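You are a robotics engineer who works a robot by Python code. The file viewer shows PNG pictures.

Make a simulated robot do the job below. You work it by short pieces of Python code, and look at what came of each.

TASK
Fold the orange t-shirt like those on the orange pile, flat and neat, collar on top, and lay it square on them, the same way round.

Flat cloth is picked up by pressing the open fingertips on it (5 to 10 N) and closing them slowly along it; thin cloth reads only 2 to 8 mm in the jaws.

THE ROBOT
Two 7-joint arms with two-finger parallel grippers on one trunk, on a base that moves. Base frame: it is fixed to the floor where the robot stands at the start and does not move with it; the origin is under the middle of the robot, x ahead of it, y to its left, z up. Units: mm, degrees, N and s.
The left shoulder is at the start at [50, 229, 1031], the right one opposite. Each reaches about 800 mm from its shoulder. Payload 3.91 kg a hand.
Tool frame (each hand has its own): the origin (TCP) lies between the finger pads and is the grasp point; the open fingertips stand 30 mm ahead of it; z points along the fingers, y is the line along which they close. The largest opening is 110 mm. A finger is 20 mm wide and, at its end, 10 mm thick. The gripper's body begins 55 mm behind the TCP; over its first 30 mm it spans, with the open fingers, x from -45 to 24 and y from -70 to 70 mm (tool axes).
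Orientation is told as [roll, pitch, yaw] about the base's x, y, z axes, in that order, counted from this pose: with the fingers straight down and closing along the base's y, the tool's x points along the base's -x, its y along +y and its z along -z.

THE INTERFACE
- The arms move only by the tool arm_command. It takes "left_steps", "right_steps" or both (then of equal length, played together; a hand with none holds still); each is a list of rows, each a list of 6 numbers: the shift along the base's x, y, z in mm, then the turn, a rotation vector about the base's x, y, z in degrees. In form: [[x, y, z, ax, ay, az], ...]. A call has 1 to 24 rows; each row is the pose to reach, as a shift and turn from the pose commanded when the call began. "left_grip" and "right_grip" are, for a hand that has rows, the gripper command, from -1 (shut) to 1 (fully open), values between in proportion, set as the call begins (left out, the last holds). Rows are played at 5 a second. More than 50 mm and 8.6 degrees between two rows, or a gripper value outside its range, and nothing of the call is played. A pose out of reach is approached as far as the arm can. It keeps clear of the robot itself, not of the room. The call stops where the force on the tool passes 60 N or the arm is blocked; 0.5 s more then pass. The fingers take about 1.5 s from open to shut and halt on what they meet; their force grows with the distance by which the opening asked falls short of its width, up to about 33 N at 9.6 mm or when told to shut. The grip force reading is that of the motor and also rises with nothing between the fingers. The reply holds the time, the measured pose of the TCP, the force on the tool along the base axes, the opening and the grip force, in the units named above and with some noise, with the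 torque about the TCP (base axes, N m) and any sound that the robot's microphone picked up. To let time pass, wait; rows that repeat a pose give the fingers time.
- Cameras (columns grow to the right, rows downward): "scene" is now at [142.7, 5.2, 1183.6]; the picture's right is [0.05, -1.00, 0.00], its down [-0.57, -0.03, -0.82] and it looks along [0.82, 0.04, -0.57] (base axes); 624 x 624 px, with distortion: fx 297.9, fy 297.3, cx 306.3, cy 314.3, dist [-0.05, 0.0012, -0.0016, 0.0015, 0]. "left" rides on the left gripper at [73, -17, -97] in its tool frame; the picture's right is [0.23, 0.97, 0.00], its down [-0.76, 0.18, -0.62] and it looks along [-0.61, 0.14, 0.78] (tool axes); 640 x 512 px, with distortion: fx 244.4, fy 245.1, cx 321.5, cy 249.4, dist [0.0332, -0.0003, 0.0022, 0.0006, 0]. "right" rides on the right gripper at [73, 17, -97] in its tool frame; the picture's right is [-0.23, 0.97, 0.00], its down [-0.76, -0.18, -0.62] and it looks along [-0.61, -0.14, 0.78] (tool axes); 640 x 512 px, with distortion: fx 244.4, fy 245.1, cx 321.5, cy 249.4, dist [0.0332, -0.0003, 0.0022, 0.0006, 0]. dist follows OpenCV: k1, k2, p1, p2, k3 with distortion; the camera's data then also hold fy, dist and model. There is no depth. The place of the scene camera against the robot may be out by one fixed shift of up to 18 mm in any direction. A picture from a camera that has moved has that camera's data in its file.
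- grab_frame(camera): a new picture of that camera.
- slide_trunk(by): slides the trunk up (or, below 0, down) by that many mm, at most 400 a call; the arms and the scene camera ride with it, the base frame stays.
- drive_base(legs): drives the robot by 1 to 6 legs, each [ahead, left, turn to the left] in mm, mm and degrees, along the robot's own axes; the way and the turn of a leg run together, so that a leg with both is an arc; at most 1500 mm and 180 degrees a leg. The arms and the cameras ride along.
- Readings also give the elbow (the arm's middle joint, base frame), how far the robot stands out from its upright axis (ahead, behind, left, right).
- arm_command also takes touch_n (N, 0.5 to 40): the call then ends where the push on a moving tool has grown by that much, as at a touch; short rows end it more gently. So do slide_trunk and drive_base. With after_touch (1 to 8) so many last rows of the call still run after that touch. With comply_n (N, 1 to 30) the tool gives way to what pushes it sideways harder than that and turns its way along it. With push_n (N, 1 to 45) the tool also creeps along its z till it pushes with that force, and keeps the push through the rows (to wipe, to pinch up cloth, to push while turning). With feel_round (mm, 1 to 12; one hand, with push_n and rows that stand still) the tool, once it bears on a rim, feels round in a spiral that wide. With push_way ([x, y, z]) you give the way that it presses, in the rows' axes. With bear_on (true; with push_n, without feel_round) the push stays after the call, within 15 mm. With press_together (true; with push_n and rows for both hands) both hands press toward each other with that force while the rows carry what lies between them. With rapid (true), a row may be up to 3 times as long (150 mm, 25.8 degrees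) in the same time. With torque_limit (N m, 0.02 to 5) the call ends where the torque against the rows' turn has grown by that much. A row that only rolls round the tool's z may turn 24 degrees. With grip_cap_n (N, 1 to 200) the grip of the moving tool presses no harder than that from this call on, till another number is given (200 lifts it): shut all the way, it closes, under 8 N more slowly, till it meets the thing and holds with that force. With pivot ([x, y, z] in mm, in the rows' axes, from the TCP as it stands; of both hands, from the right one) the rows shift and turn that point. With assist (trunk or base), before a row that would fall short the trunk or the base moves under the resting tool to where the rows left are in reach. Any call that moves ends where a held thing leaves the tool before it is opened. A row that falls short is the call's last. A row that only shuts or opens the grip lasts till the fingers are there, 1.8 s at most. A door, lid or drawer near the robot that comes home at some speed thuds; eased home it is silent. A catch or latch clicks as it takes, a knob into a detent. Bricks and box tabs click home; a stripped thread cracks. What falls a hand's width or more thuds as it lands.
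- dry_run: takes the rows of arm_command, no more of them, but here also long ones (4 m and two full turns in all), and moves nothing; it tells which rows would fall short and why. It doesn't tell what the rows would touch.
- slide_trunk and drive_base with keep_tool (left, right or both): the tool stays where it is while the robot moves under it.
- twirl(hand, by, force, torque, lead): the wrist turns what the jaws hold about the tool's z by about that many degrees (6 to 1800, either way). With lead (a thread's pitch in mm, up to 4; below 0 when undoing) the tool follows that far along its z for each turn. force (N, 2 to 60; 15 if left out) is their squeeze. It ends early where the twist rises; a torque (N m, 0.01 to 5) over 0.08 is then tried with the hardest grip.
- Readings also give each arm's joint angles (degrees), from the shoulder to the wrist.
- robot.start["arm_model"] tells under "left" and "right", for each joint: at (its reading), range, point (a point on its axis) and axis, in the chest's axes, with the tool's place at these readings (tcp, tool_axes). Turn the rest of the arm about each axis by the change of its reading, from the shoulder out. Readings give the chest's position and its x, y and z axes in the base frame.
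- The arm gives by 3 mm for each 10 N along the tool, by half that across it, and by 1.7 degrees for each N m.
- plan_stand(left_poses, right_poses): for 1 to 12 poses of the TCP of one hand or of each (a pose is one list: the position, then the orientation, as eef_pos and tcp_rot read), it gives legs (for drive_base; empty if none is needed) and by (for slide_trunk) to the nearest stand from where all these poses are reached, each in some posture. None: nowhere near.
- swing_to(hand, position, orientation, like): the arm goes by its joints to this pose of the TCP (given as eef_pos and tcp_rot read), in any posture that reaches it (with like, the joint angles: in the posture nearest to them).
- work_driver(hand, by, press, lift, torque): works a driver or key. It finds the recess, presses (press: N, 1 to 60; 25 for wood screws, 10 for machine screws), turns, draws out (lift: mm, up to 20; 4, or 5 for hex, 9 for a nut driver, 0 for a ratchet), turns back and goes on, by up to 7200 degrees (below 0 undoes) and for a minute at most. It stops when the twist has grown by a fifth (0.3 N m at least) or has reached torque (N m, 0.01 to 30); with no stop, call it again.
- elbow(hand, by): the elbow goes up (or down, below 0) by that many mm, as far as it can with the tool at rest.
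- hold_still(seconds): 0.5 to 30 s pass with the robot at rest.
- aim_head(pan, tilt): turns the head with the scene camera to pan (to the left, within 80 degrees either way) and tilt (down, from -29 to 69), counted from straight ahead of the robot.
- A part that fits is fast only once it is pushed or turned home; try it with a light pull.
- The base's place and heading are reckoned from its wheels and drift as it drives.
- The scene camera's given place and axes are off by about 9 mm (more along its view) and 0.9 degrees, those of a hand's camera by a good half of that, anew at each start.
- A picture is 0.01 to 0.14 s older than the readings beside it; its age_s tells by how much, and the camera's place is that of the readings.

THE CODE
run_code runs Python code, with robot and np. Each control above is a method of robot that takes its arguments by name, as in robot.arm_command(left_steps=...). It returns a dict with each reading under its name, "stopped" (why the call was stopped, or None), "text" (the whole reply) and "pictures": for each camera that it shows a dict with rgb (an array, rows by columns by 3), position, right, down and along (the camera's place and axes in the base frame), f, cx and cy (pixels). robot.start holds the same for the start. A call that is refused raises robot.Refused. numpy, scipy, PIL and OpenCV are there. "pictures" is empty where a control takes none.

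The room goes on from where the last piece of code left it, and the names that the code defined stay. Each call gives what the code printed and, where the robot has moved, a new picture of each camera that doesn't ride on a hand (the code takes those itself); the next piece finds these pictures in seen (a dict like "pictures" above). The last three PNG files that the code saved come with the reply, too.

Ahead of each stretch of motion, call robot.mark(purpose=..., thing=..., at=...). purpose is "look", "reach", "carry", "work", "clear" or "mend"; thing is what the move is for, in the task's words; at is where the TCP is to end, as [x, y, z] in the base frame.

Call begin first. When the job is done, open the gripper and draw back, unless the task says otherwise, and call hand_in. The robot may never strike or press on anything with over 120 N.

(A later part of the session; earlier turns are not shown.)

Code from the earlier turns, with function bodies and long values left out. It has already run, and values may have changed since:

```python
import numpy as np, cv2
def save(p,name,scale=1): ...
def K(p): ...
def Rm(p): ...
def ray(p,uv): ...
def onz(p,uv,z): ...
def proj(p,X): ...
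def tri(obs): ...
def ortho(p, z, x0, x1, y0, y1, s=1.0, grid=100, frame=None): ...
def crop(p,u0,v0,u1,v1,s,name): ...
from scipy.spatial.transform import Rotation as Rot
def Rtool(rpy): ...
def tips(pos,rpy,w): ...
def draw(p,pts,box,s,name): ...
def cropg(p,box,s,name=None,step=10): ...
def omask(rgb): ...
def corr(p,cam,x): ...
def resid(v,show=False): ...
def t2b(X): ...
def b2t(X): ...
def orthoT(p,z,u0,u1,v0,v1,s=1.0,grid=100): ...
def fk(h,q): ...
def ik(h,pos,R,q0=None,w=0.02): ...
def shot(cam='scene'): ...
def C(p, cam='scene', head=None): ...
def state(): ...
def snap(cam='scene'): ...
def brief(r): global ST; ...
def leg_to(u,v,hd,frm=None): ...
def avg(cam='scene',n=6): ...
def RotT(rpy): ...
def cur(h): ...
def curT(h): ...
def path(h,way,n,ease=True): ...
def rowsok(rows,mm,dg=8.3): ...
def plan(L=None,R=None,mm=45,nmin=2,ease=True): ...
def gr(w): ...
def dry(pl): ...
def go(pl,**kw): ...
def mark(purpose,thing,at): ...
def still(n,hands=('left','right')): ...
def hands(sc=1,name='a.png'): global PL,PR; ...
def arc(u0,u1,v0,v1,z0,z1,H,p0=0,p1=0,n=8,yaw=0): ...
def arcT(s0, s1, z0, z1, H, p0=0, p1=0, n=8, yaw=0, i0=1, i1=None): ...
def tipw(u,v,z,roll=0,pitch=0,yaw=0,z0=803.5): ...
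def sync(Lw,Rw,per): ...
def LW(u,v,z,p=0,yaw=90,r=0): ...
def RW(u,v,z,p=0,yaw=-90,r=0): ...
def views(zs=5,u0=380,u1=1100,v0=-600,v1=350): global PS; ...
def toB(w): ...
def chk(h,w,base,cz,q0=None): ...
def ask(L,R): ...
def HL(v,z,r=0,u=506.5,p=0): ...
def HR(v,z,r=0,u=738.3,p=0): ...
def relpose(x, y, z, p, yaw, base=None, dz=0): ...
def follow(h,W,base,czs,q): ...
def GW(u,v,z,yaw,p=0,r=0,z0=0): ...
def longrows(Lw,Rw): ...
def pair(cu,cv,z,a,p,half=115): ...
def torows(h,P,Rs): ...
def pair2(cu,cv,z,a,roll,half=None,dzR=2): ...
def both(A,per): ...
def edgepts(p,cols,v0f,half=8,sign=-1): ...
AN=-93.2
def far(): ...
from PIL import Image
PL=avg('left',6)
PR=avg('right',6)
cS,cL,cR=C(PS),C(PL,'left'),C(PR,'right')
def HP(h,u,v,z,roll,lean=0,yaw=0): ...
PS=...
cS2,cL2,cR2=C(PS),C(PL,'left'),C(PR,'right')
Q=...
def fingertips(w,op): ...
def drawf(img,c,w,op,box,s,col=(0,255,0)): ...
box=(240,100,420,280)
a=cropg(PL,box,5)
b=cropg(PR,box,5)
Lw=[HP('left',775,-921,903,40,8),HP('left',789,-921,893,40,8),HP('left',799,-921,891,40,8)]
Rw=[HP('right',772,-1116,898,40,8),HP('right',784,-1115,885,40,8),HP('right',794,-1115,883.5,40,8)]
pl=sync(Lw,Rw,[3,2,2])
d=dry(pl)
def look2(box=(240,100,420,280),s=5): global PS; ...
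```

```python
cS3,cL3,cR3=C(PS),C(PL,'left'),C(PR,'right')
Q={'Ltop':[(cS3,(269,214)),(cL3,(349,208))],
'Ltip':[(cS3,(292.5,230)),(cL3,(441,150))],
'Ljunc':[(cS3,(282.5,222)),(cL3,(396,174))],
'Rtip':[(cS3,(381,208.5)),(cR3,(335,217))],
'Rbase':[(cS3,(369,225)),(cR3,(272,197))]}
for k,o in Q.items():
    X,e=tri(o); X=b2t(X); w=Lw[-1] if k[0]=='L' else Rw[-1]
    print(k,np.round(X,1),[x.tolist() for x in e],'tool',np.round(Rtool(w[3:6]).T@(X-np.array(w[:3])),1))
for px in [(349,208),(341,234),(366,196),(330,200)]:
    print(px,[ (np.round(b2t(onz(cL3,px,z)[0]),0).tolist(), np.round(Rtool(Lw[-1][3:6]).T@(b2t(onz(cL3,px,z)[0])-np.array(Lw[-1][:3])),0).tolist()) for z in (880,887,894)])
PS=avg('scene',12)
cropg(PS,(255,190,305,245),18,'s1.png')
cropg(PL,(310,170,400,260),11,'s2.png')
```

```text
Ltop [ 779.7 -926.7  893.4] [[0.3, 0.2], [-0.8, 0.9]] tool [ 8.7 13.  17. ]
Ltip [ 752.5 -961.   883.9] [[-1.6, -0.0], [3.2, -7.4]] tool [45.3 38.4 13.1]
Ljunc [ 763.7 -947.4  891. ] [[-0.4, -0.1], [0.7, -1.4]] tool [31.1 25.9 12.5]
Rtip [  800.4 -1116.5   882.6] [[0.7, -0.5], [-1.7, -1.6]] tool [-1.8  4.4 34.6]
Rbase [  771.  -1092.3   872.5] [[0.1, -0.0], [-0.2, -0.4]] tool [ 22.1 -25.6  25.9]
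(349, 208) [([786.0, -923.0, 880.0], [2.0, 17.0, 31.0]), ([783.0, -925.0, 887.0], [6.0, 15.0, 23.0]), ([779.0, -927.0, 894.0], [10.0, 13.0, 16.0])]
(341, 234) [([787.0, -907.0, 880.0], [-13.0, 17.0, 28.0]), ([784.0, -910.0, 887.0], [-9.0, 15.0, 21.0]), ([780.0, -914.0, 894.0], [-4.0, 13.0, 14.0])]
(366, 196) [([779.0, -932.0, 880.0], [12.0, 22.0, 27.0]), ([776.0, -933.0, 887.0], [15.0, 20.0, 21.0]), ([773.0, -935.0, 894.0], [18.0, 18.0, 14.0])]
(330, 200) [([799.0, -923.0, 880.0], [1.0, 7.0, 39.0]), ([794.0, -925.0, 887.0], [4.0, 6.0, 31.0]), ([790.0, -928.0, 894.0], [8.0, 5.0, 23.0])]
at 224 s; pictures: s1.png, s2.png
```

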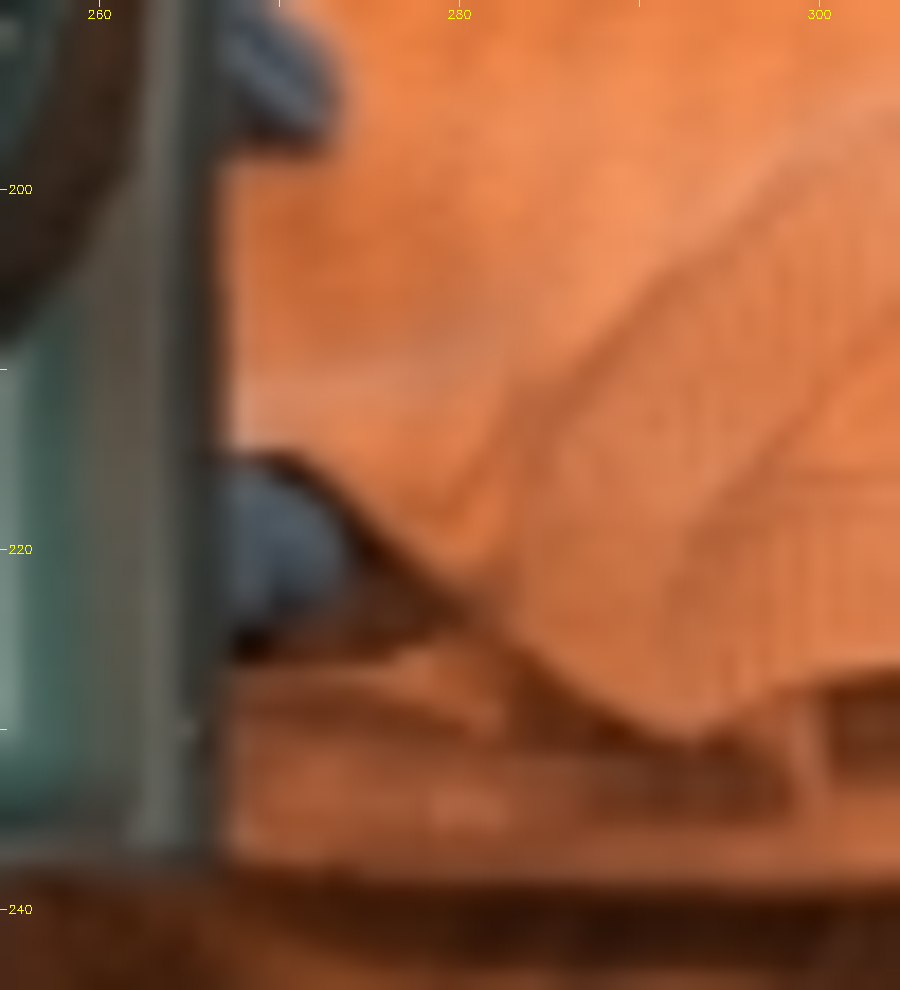

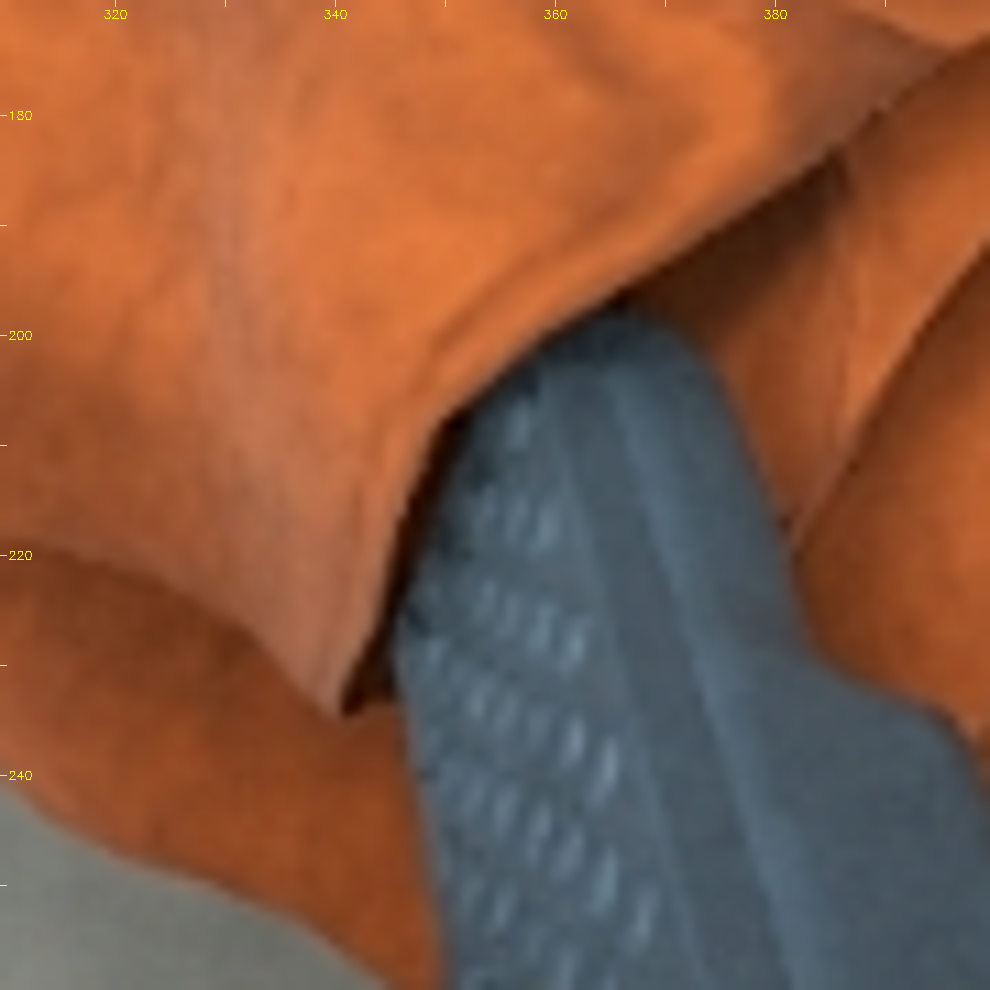

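```python
Lw=[HP('left',800,-921,886,35,8)]; Rw=[HP('right',797,-1117,879,30,8)]
mark('work','shoulders of the orange t-shirt',Lw[-1])
r=go(sync(Lw,Rw,[2]))
Lw=[HP('left',797,-921,884,35,8)]*2; Rw=[HP('right',794,-1117,877.5,30,8)]*2
r=go(sync(Lw,Rw,[2,2]),left_grip=-1,right_grip=-1); look2()
```

```text
rows ok [np.True_, np.True_]
t 224.7 stopped None
  left [ 783.4 -916.2  911.2] [-35.8   6.9  82.1] F [0.2, -0.9, -0.5] w 30.4 gf 0.1 [98.4, 29.1, -111.3, 112.1, -127.8, 61.4, 4.3]
  right [  781.6 -1120.    905.5] [ 30.3   7.1 -89.3] F [-1.3, 0.9, 4.4] w 30.4 gf 0.1 [96.7, 44.6, -109.0, 112.9, -119.8, 58.3, -12.1]
  base [ 284.3 -952.1] -2.5 chest z 1125.8 out [540.0, 300.0, 430.0, 500.0]
rows ok [np.True_, np.True_]
t 225.7 stopped None
  left [ 779.7 -915.3  907.8] [-35.2   6.5  82.1] F [0.4, -0.9, -0.3] w 2.3 gf 33.3 [98.2, 29.1, -111.5, 112.5, -127.7, 61.9, 4.5]
  right [  780.  -1121.2   902.2] [ 30.    6.6 -89.3] F [-0.5, 0.0, 0.9] w 4.0 gf 10.2 [96.4, 44.6, -109.2, 113.0, -120.1, 58.6, -12.0]
  base [ 284.3 -952.1] -2.5 chest z 1125.7 out [530.0, 300.0, 430.0, 500.0]
at 226 s; pictures: scene, a.png, s2.png, s1.png
```

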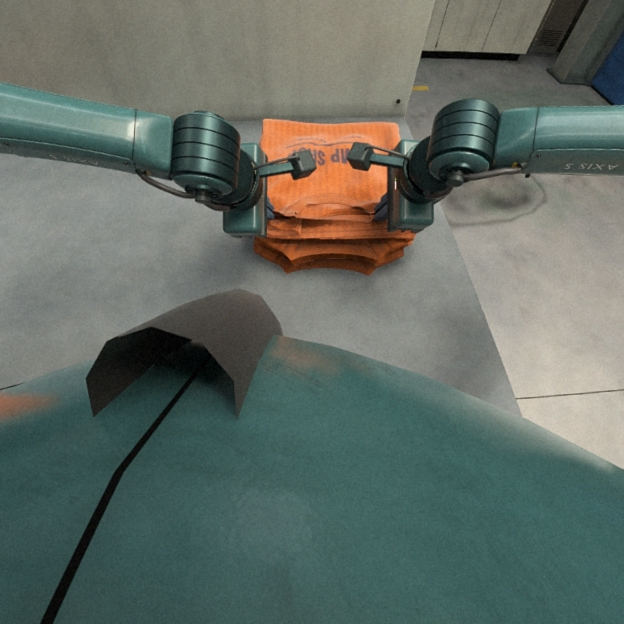

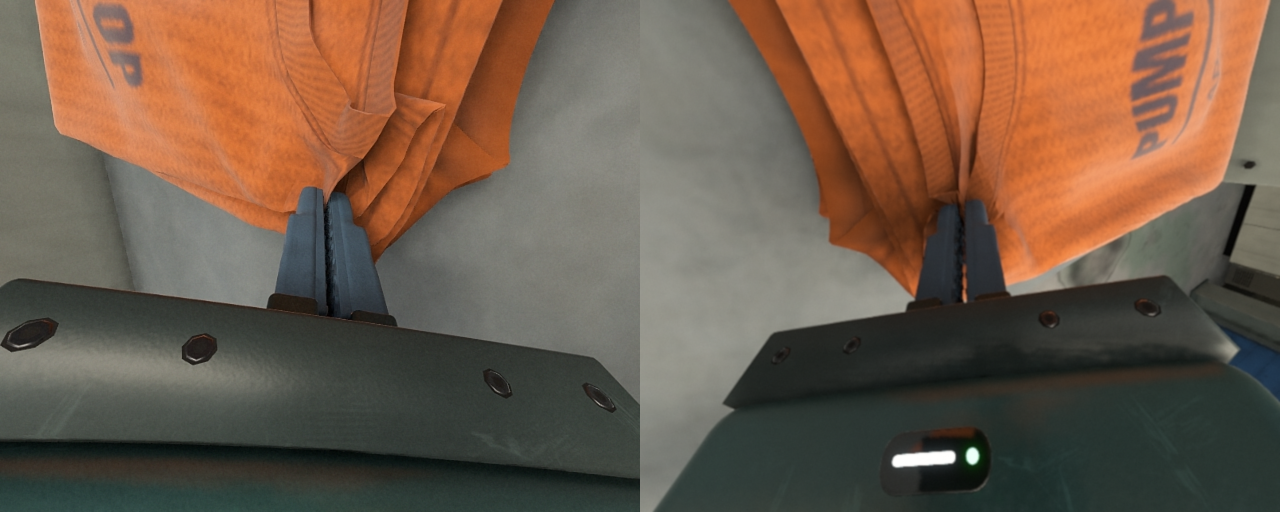

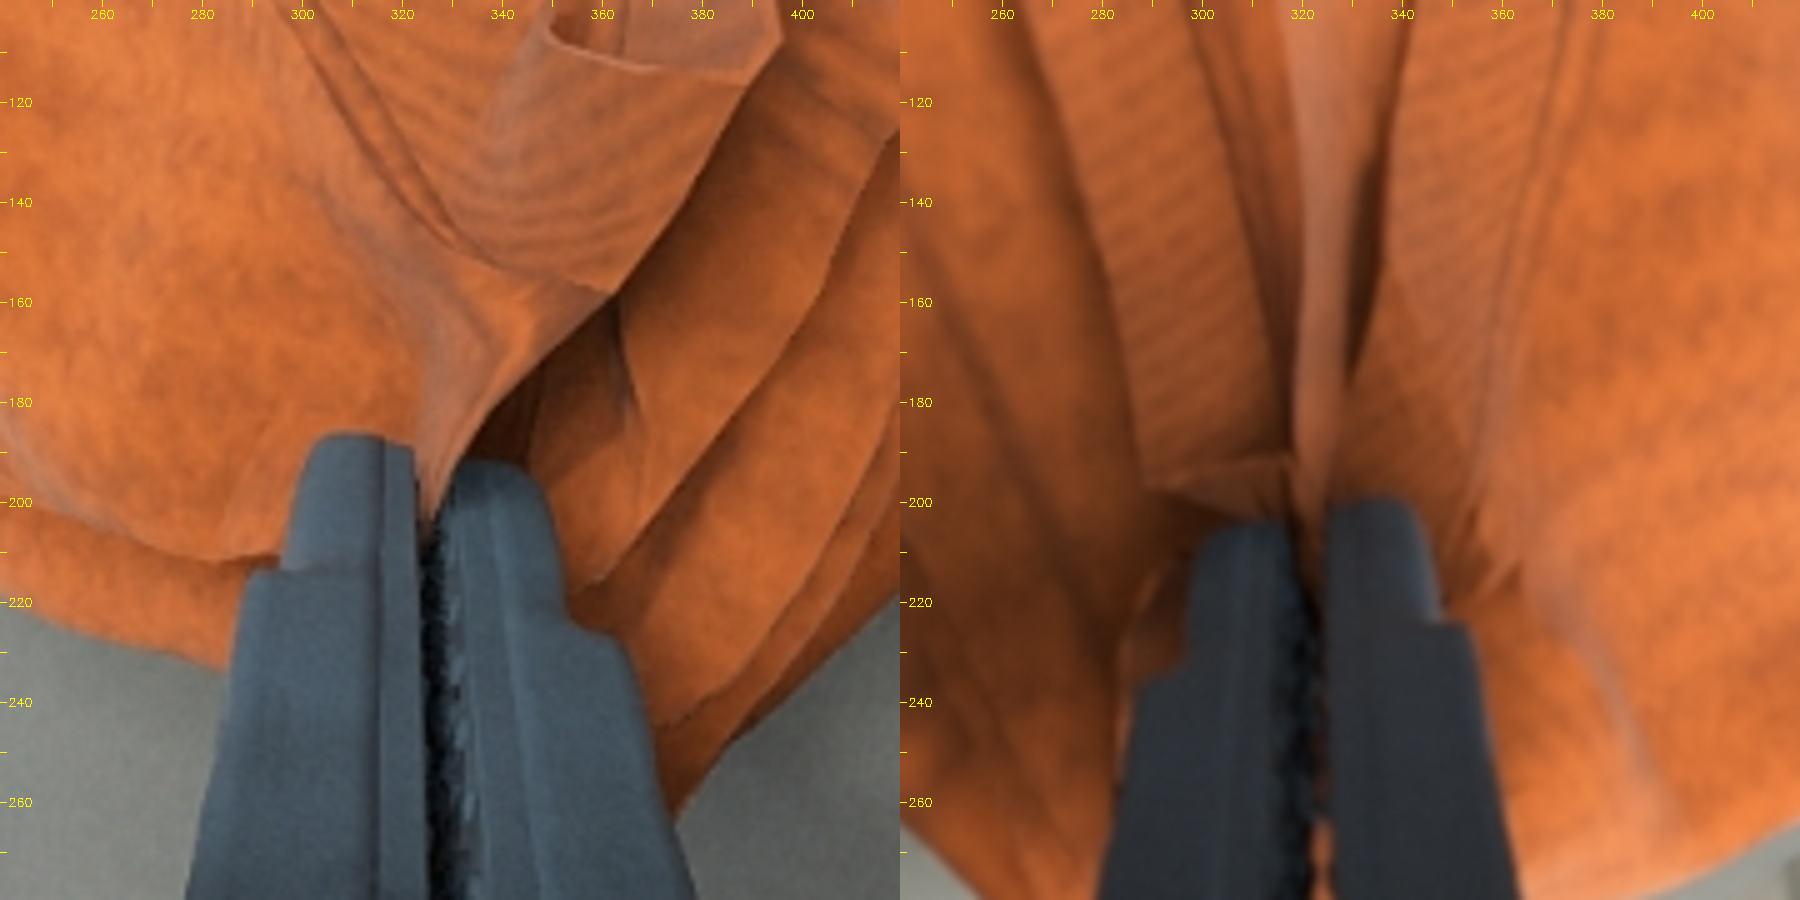

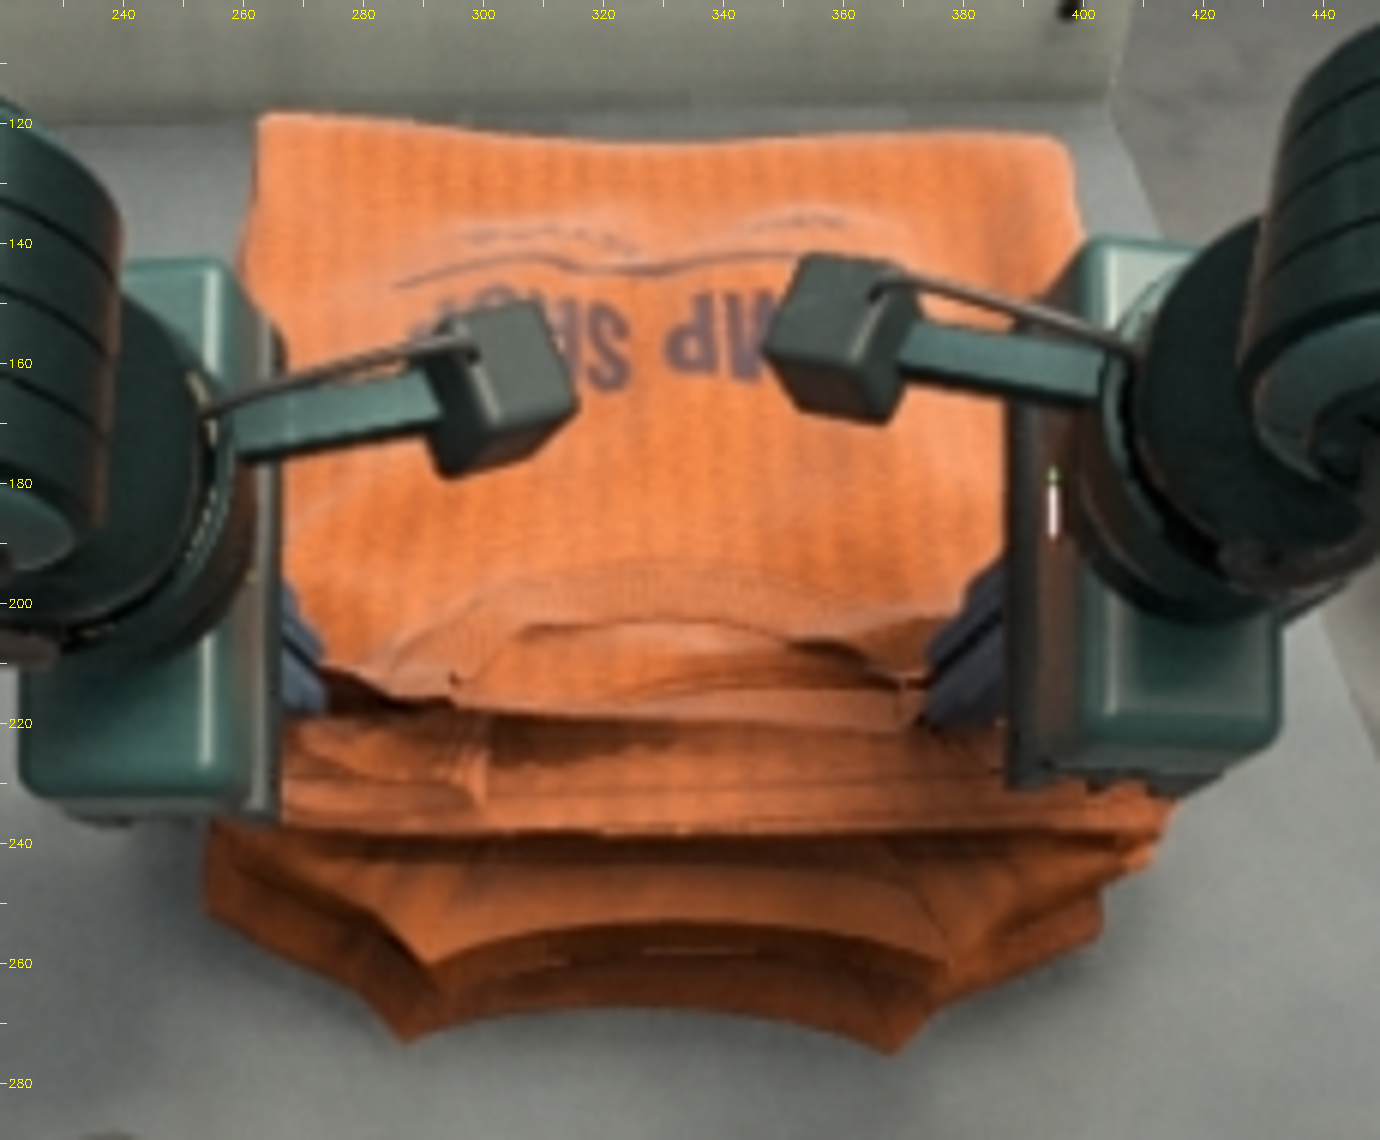

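```python
Lw=[HP('left',790,-919,898,40,8),HP('left',775,-915,903,43,8)]; Rw=[HP('right',786,-1117,894,38,8),HP('right',767,-1117,901,43,8)]
mark('work','shoulders of the orange t-shirt',Lw[-1])
r=go(sync(Lw,Rw,[2,3])); look2()
```

```text
rows ok [np.True_, np.True_]
t 227.9 stopped None
  left [ 755.5 -909.9  924.9] [-42.7   5.8  81.5] F [1.0, -1.4, -0.9] w 2.3 gf 32.6 [99.6, 30.6, -113.0, 121.9, -138.7, 67.6, 13.9]
  right [  746.6 -1119.7   922.3] [ 43.5   6.  -87.5] F [0.4, 0.4, -0.4] w 4.0 gf 9.7 [95.3, 49.7, -110.6, 127.8, -143.1, 63.3, 2.8]
  base [ 284.3 -952.1] -2.5 chest z 1127.2 out [500.0, 300.0, 440.0, 520.0]
at 230 s; pictures: scene, a.png, s2.png, s1.png
```

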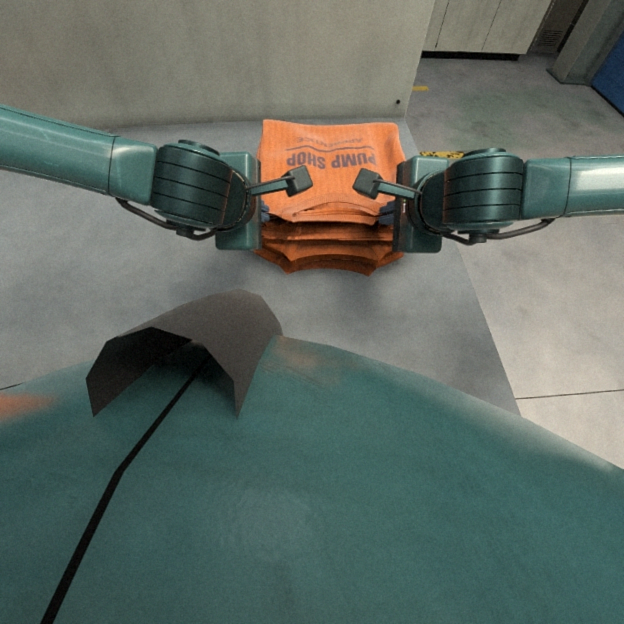

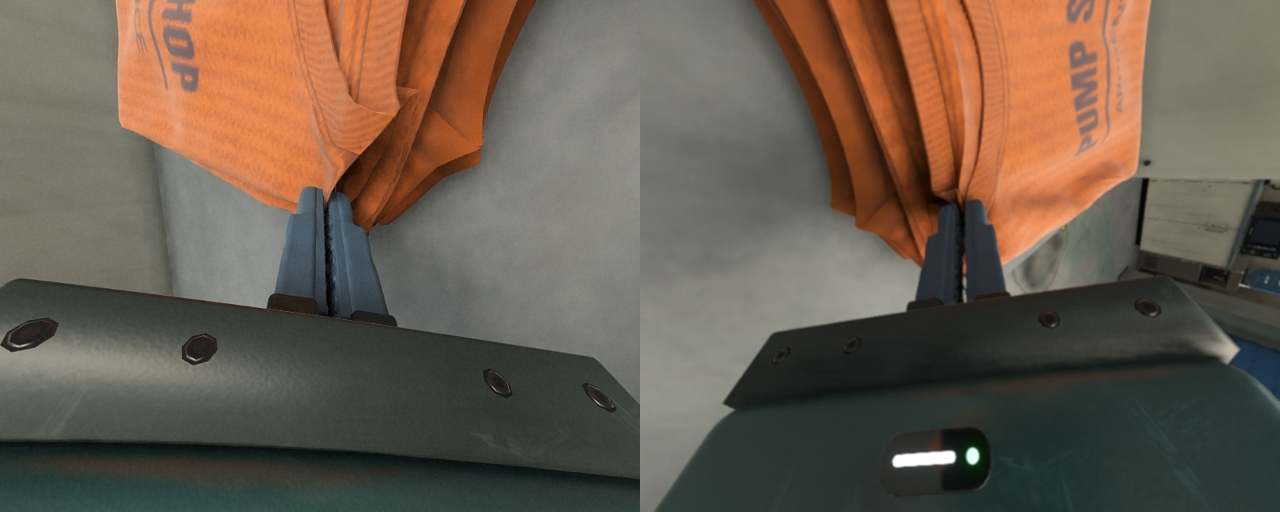

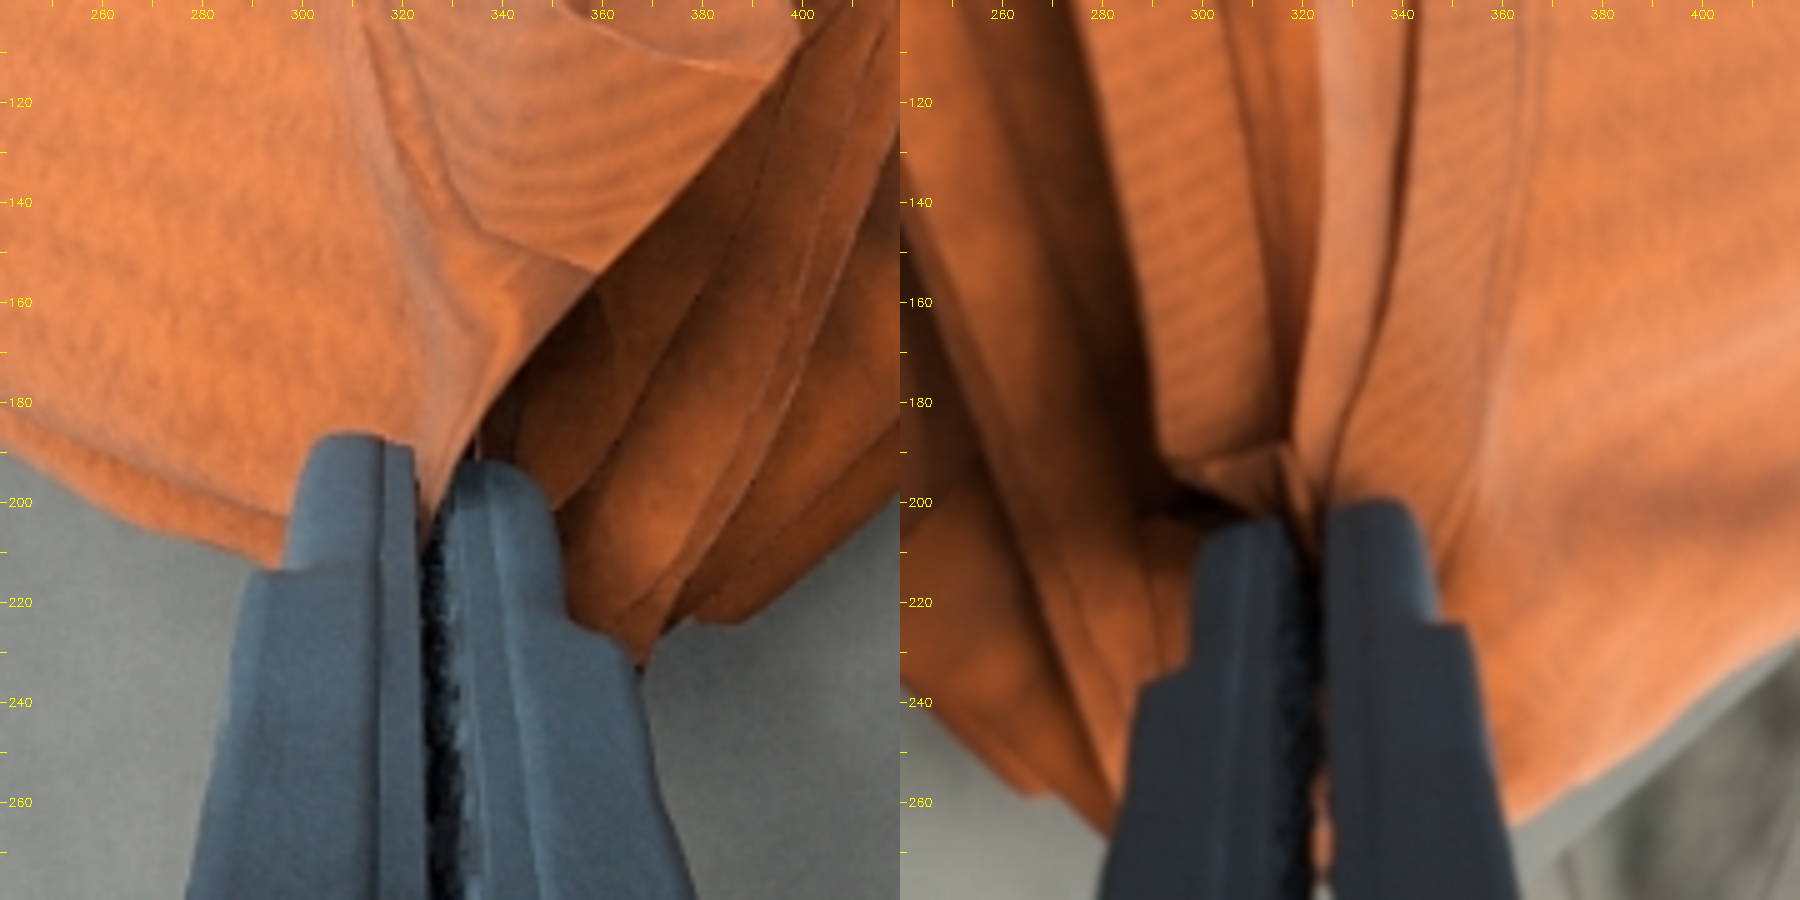

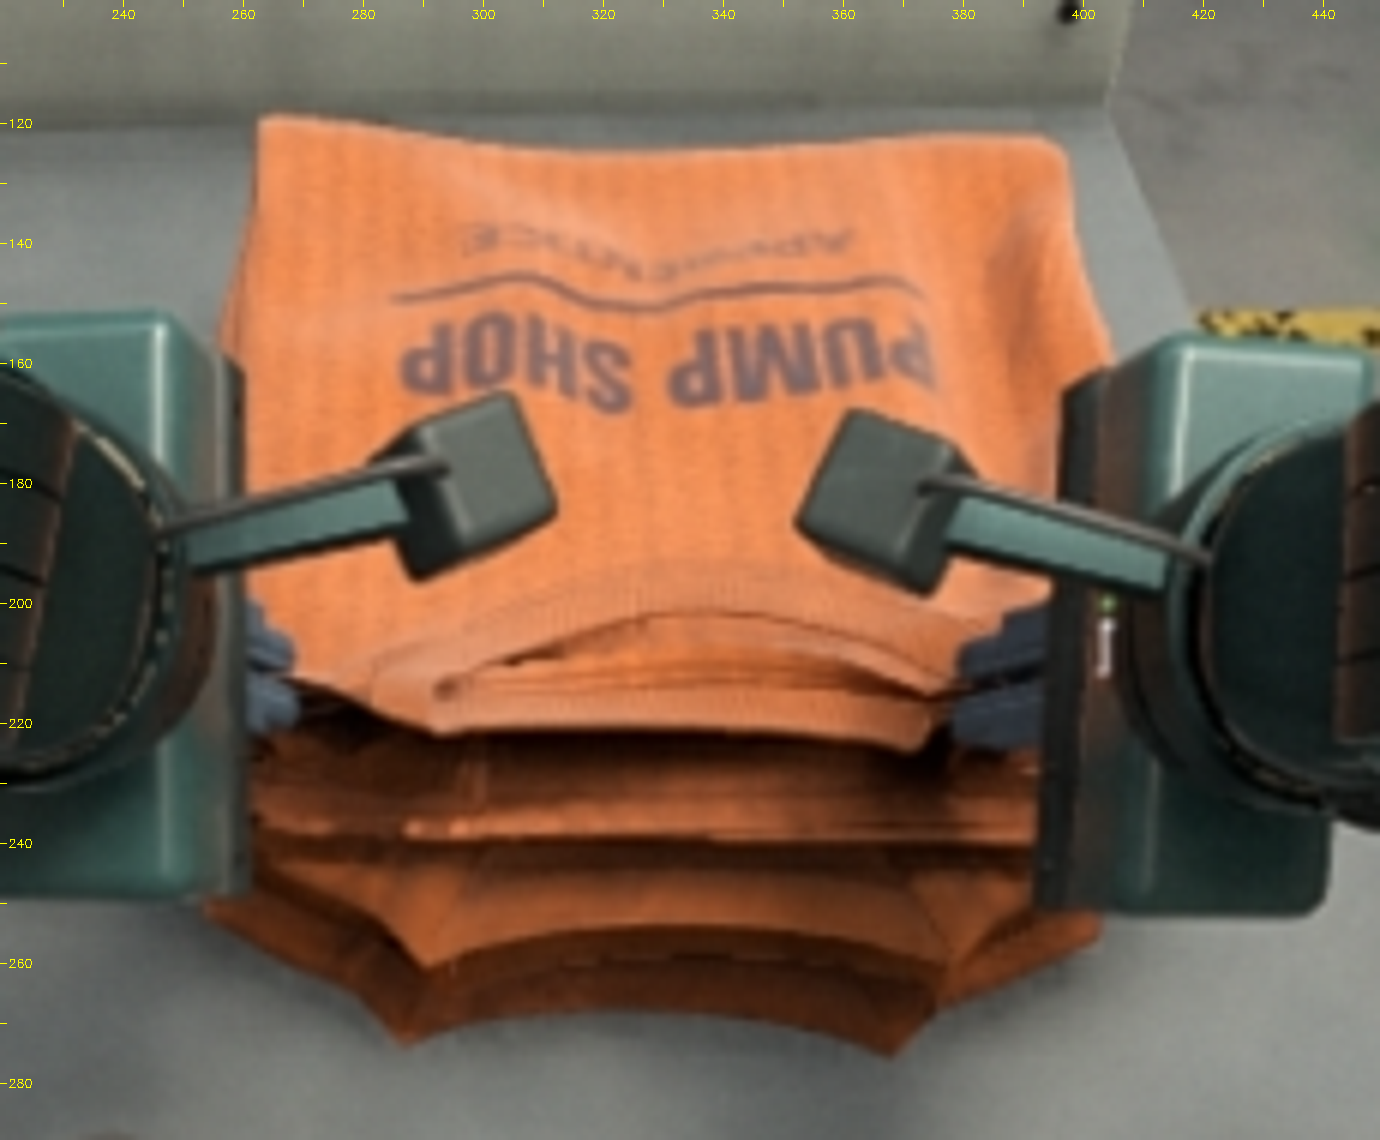

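```python
Lw=[HP('left',757,-911,899,43,8),HP('left',752,-909,882,43,8)]; Rw=[HP('right',744,-1117,897,43,8),HP('right',737,-1117,880,43,8)]
pl=sync(Lw,Rw,[3,3]); d=dry(pl)
if 'short' not in d['text']:
    mark('work','shoulders of the orange t-shirt',Lw[-1])
    r=go(pl); look2()
```

```text
rows ok [np.True_, np.True_]
rows 6 every row is in reach
t 234.9 stopped None
  left [ 732.4 -903.8  903.2] [-43.8   5.8  81.4] F [0.8, -1.6, -0.6] w 2.3 gf 33.6 [96.1, 31.3, -114.9, 126.2, -145.9, 70.9, 18.5]
  right [  717.  -1119.7   902. ] [ 43.6   6.  -87.5] F [0.4, 0.6, 1.1] w 4.0 gf 10.0 [91.3, 51.2, -111.7, 132.7, -149.9, 66.2, 6.8]
  base [ 284.3 -952.1] -2.5 chest z 1127.3 out [470.0, 300.0, 440.0, 520.0]
at 235 s; pictures: scene, a.png, s2.png, s1.png
```

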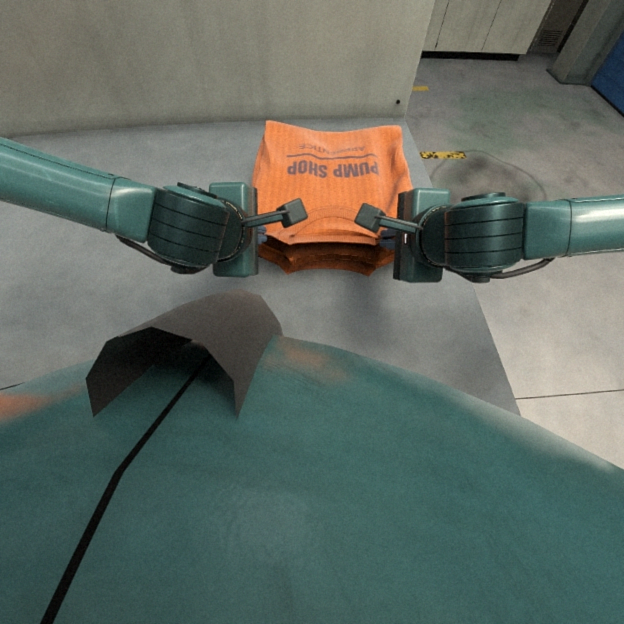

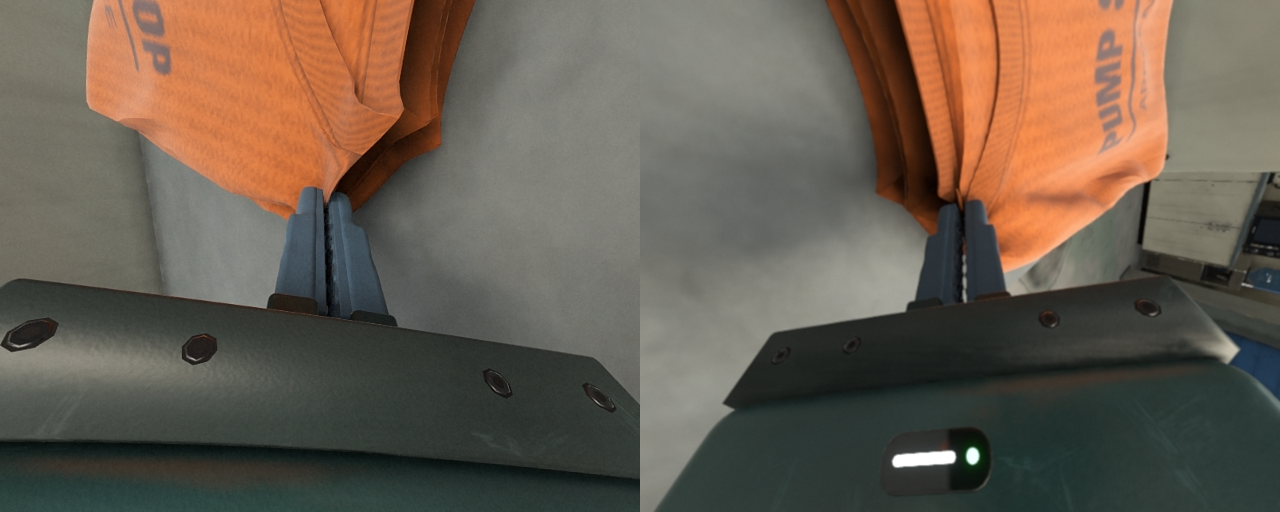

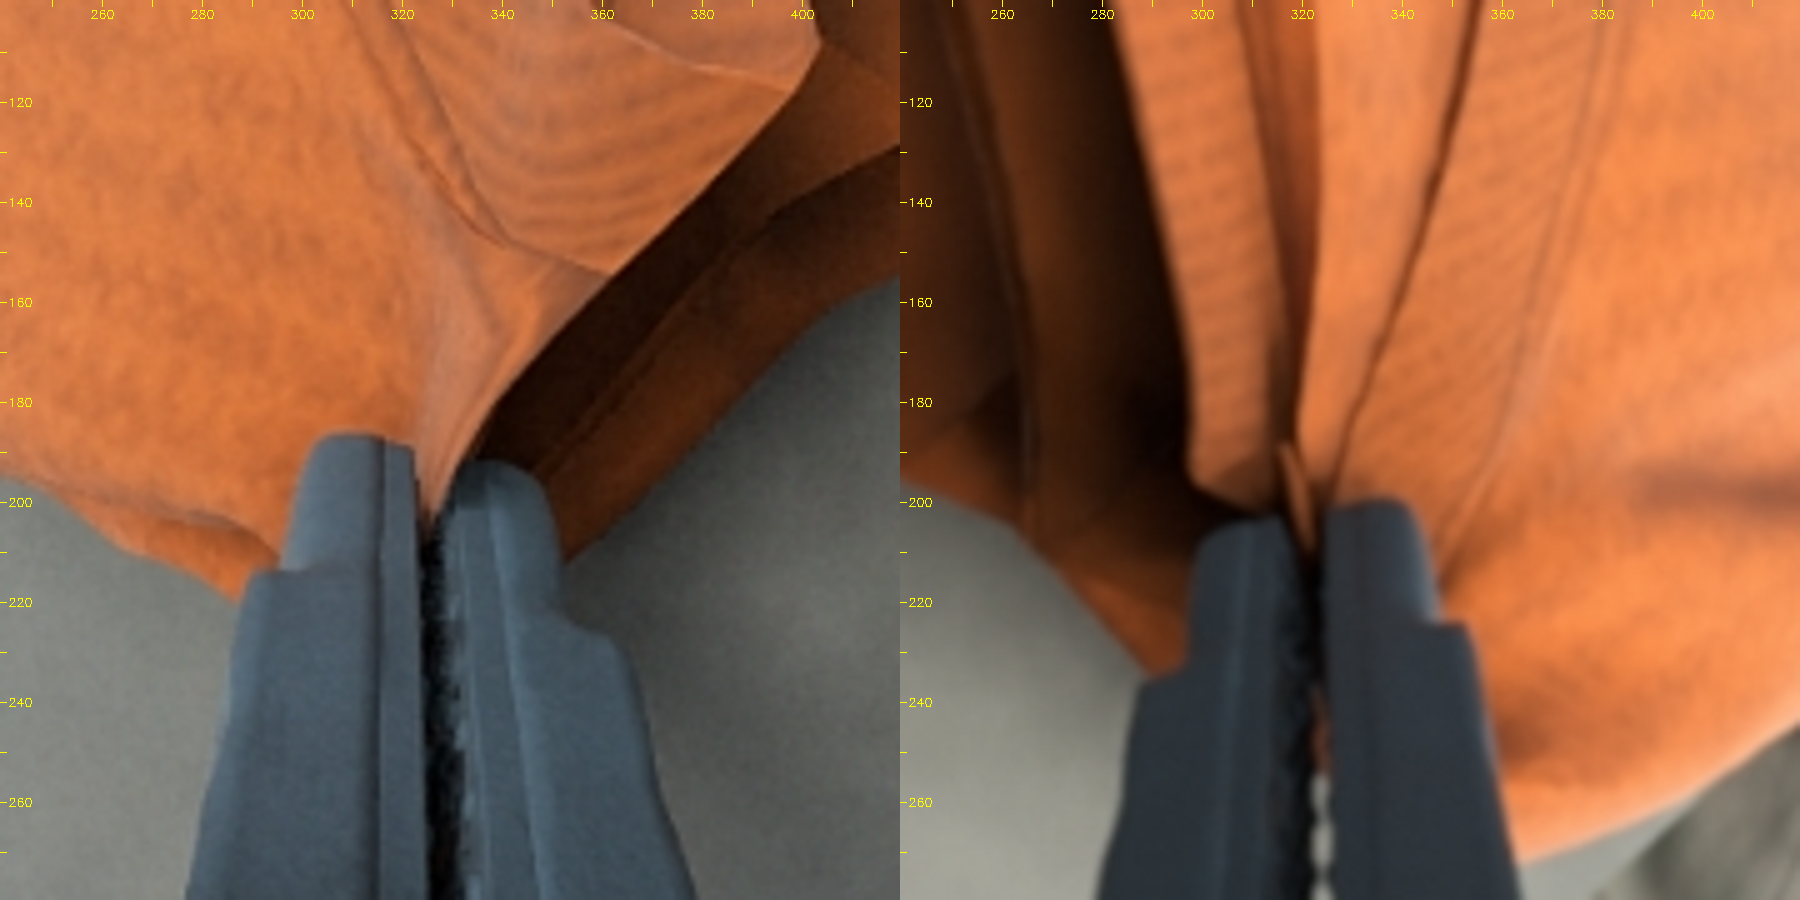

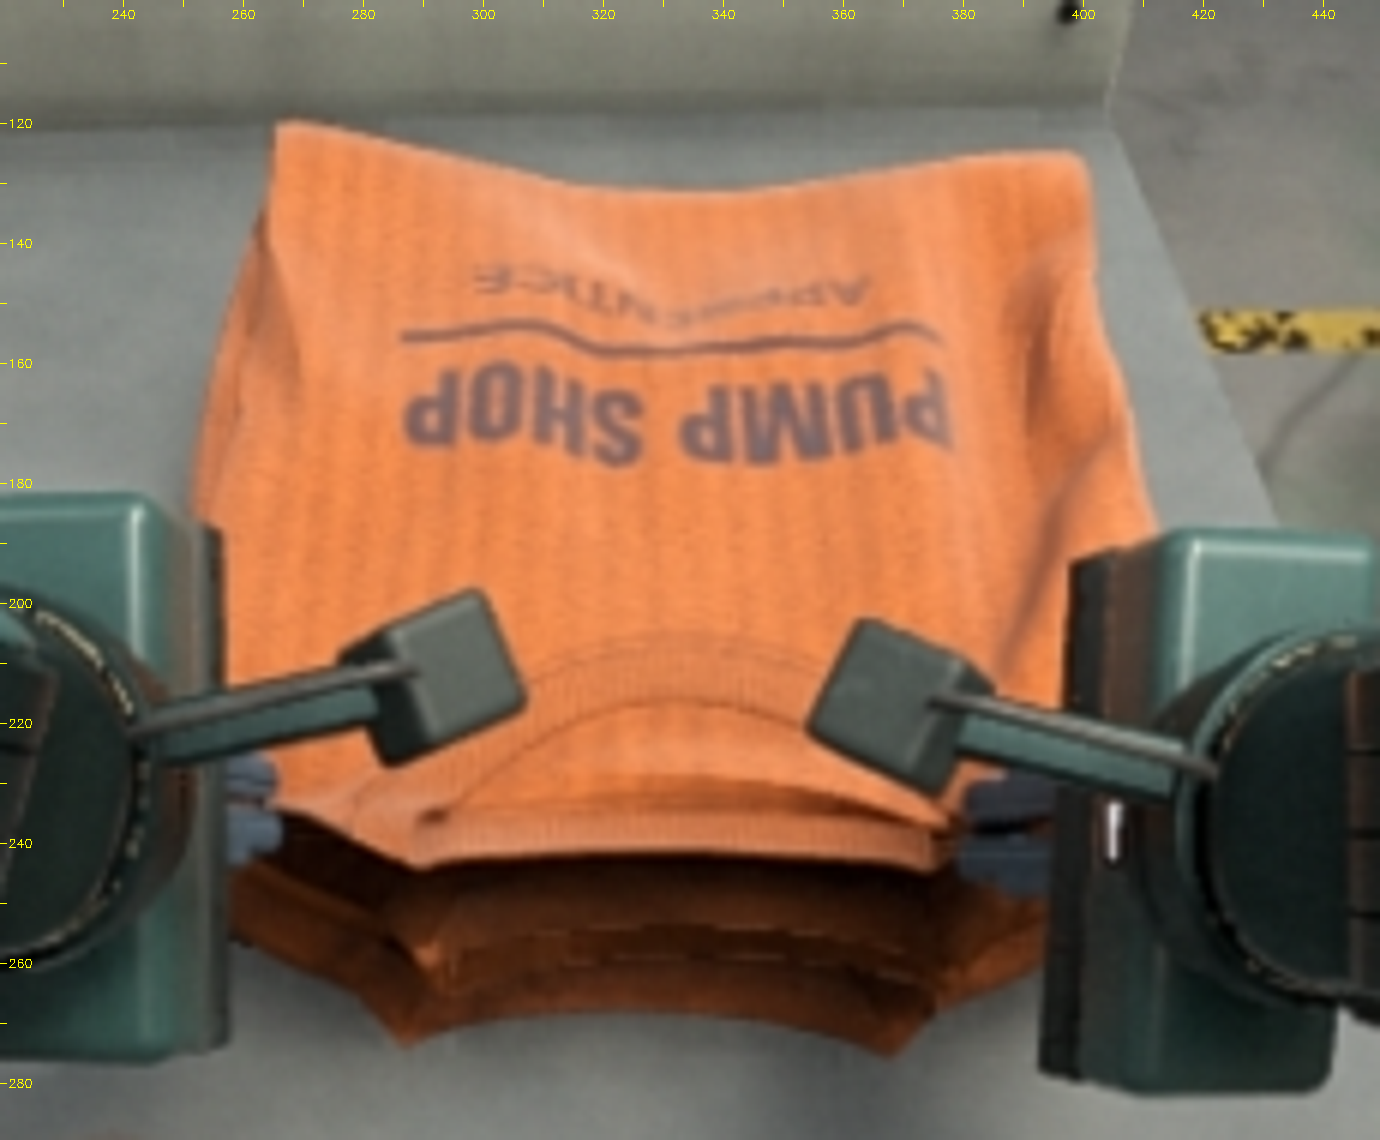

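```python
Lw=[HP('left',752,-909,882,43,8),HP('left',728,-903,886,42,8),HP('left',705,-885,915,35,5),HP('left',700,-864,960,25,0)]
Rw=[HP('right',737,-1117,881,43,8),HP('right',712,-1122,885,42,8),HP('right',690,-1150,915,35,5),HP('right',682,-1194,960,25,0)]
pl=sync(Lw,Rw,[3,3,3,3]); d=dry(pl)
if 'short' not in d['text']:
    mark('clear','shoulders of the orange t-shirt',Lw[-1])
    r=go(pl,left_grip=gr(26),right_grip=gr(26)); hands(); PS=avg('scene',10)
    cropg(PS,(220,100,450,290),6,'s1.png')
    Image.fromarray(orthoT(C(PS),868,680,1120,-1240,-840,2.4,50)).save('s3.png')
```

```text
rows ok [np.True_, np.True_]
rows 12 every row is in reach
t 238.3 stopped None
  left [ 686.1 -863.   987.8] [-24.6   0.1  86.8] F [0.2, -0.7, -0.4] w 26.1 gf 0.0 [111.1, 37.2, -104.3, 129.2, -102.7, 78.8, 3.0]
  right [  669.2 -1194.6   986.8] [ 24.7  -0.2 -93.2] F [0.0, 0.0, -0.1] w 26.1 gf 0.0 [110.9, 64.1, -105.3, 135.2, -104.9, 78.5, -16.6]
  base [ 284.3 -952.1] -2.5 chest z 1126.7 out [430.0, 300.0, 460.0, 560.0]
at 238 s; pictures: scene, a.png, s1.png, s3.png
```

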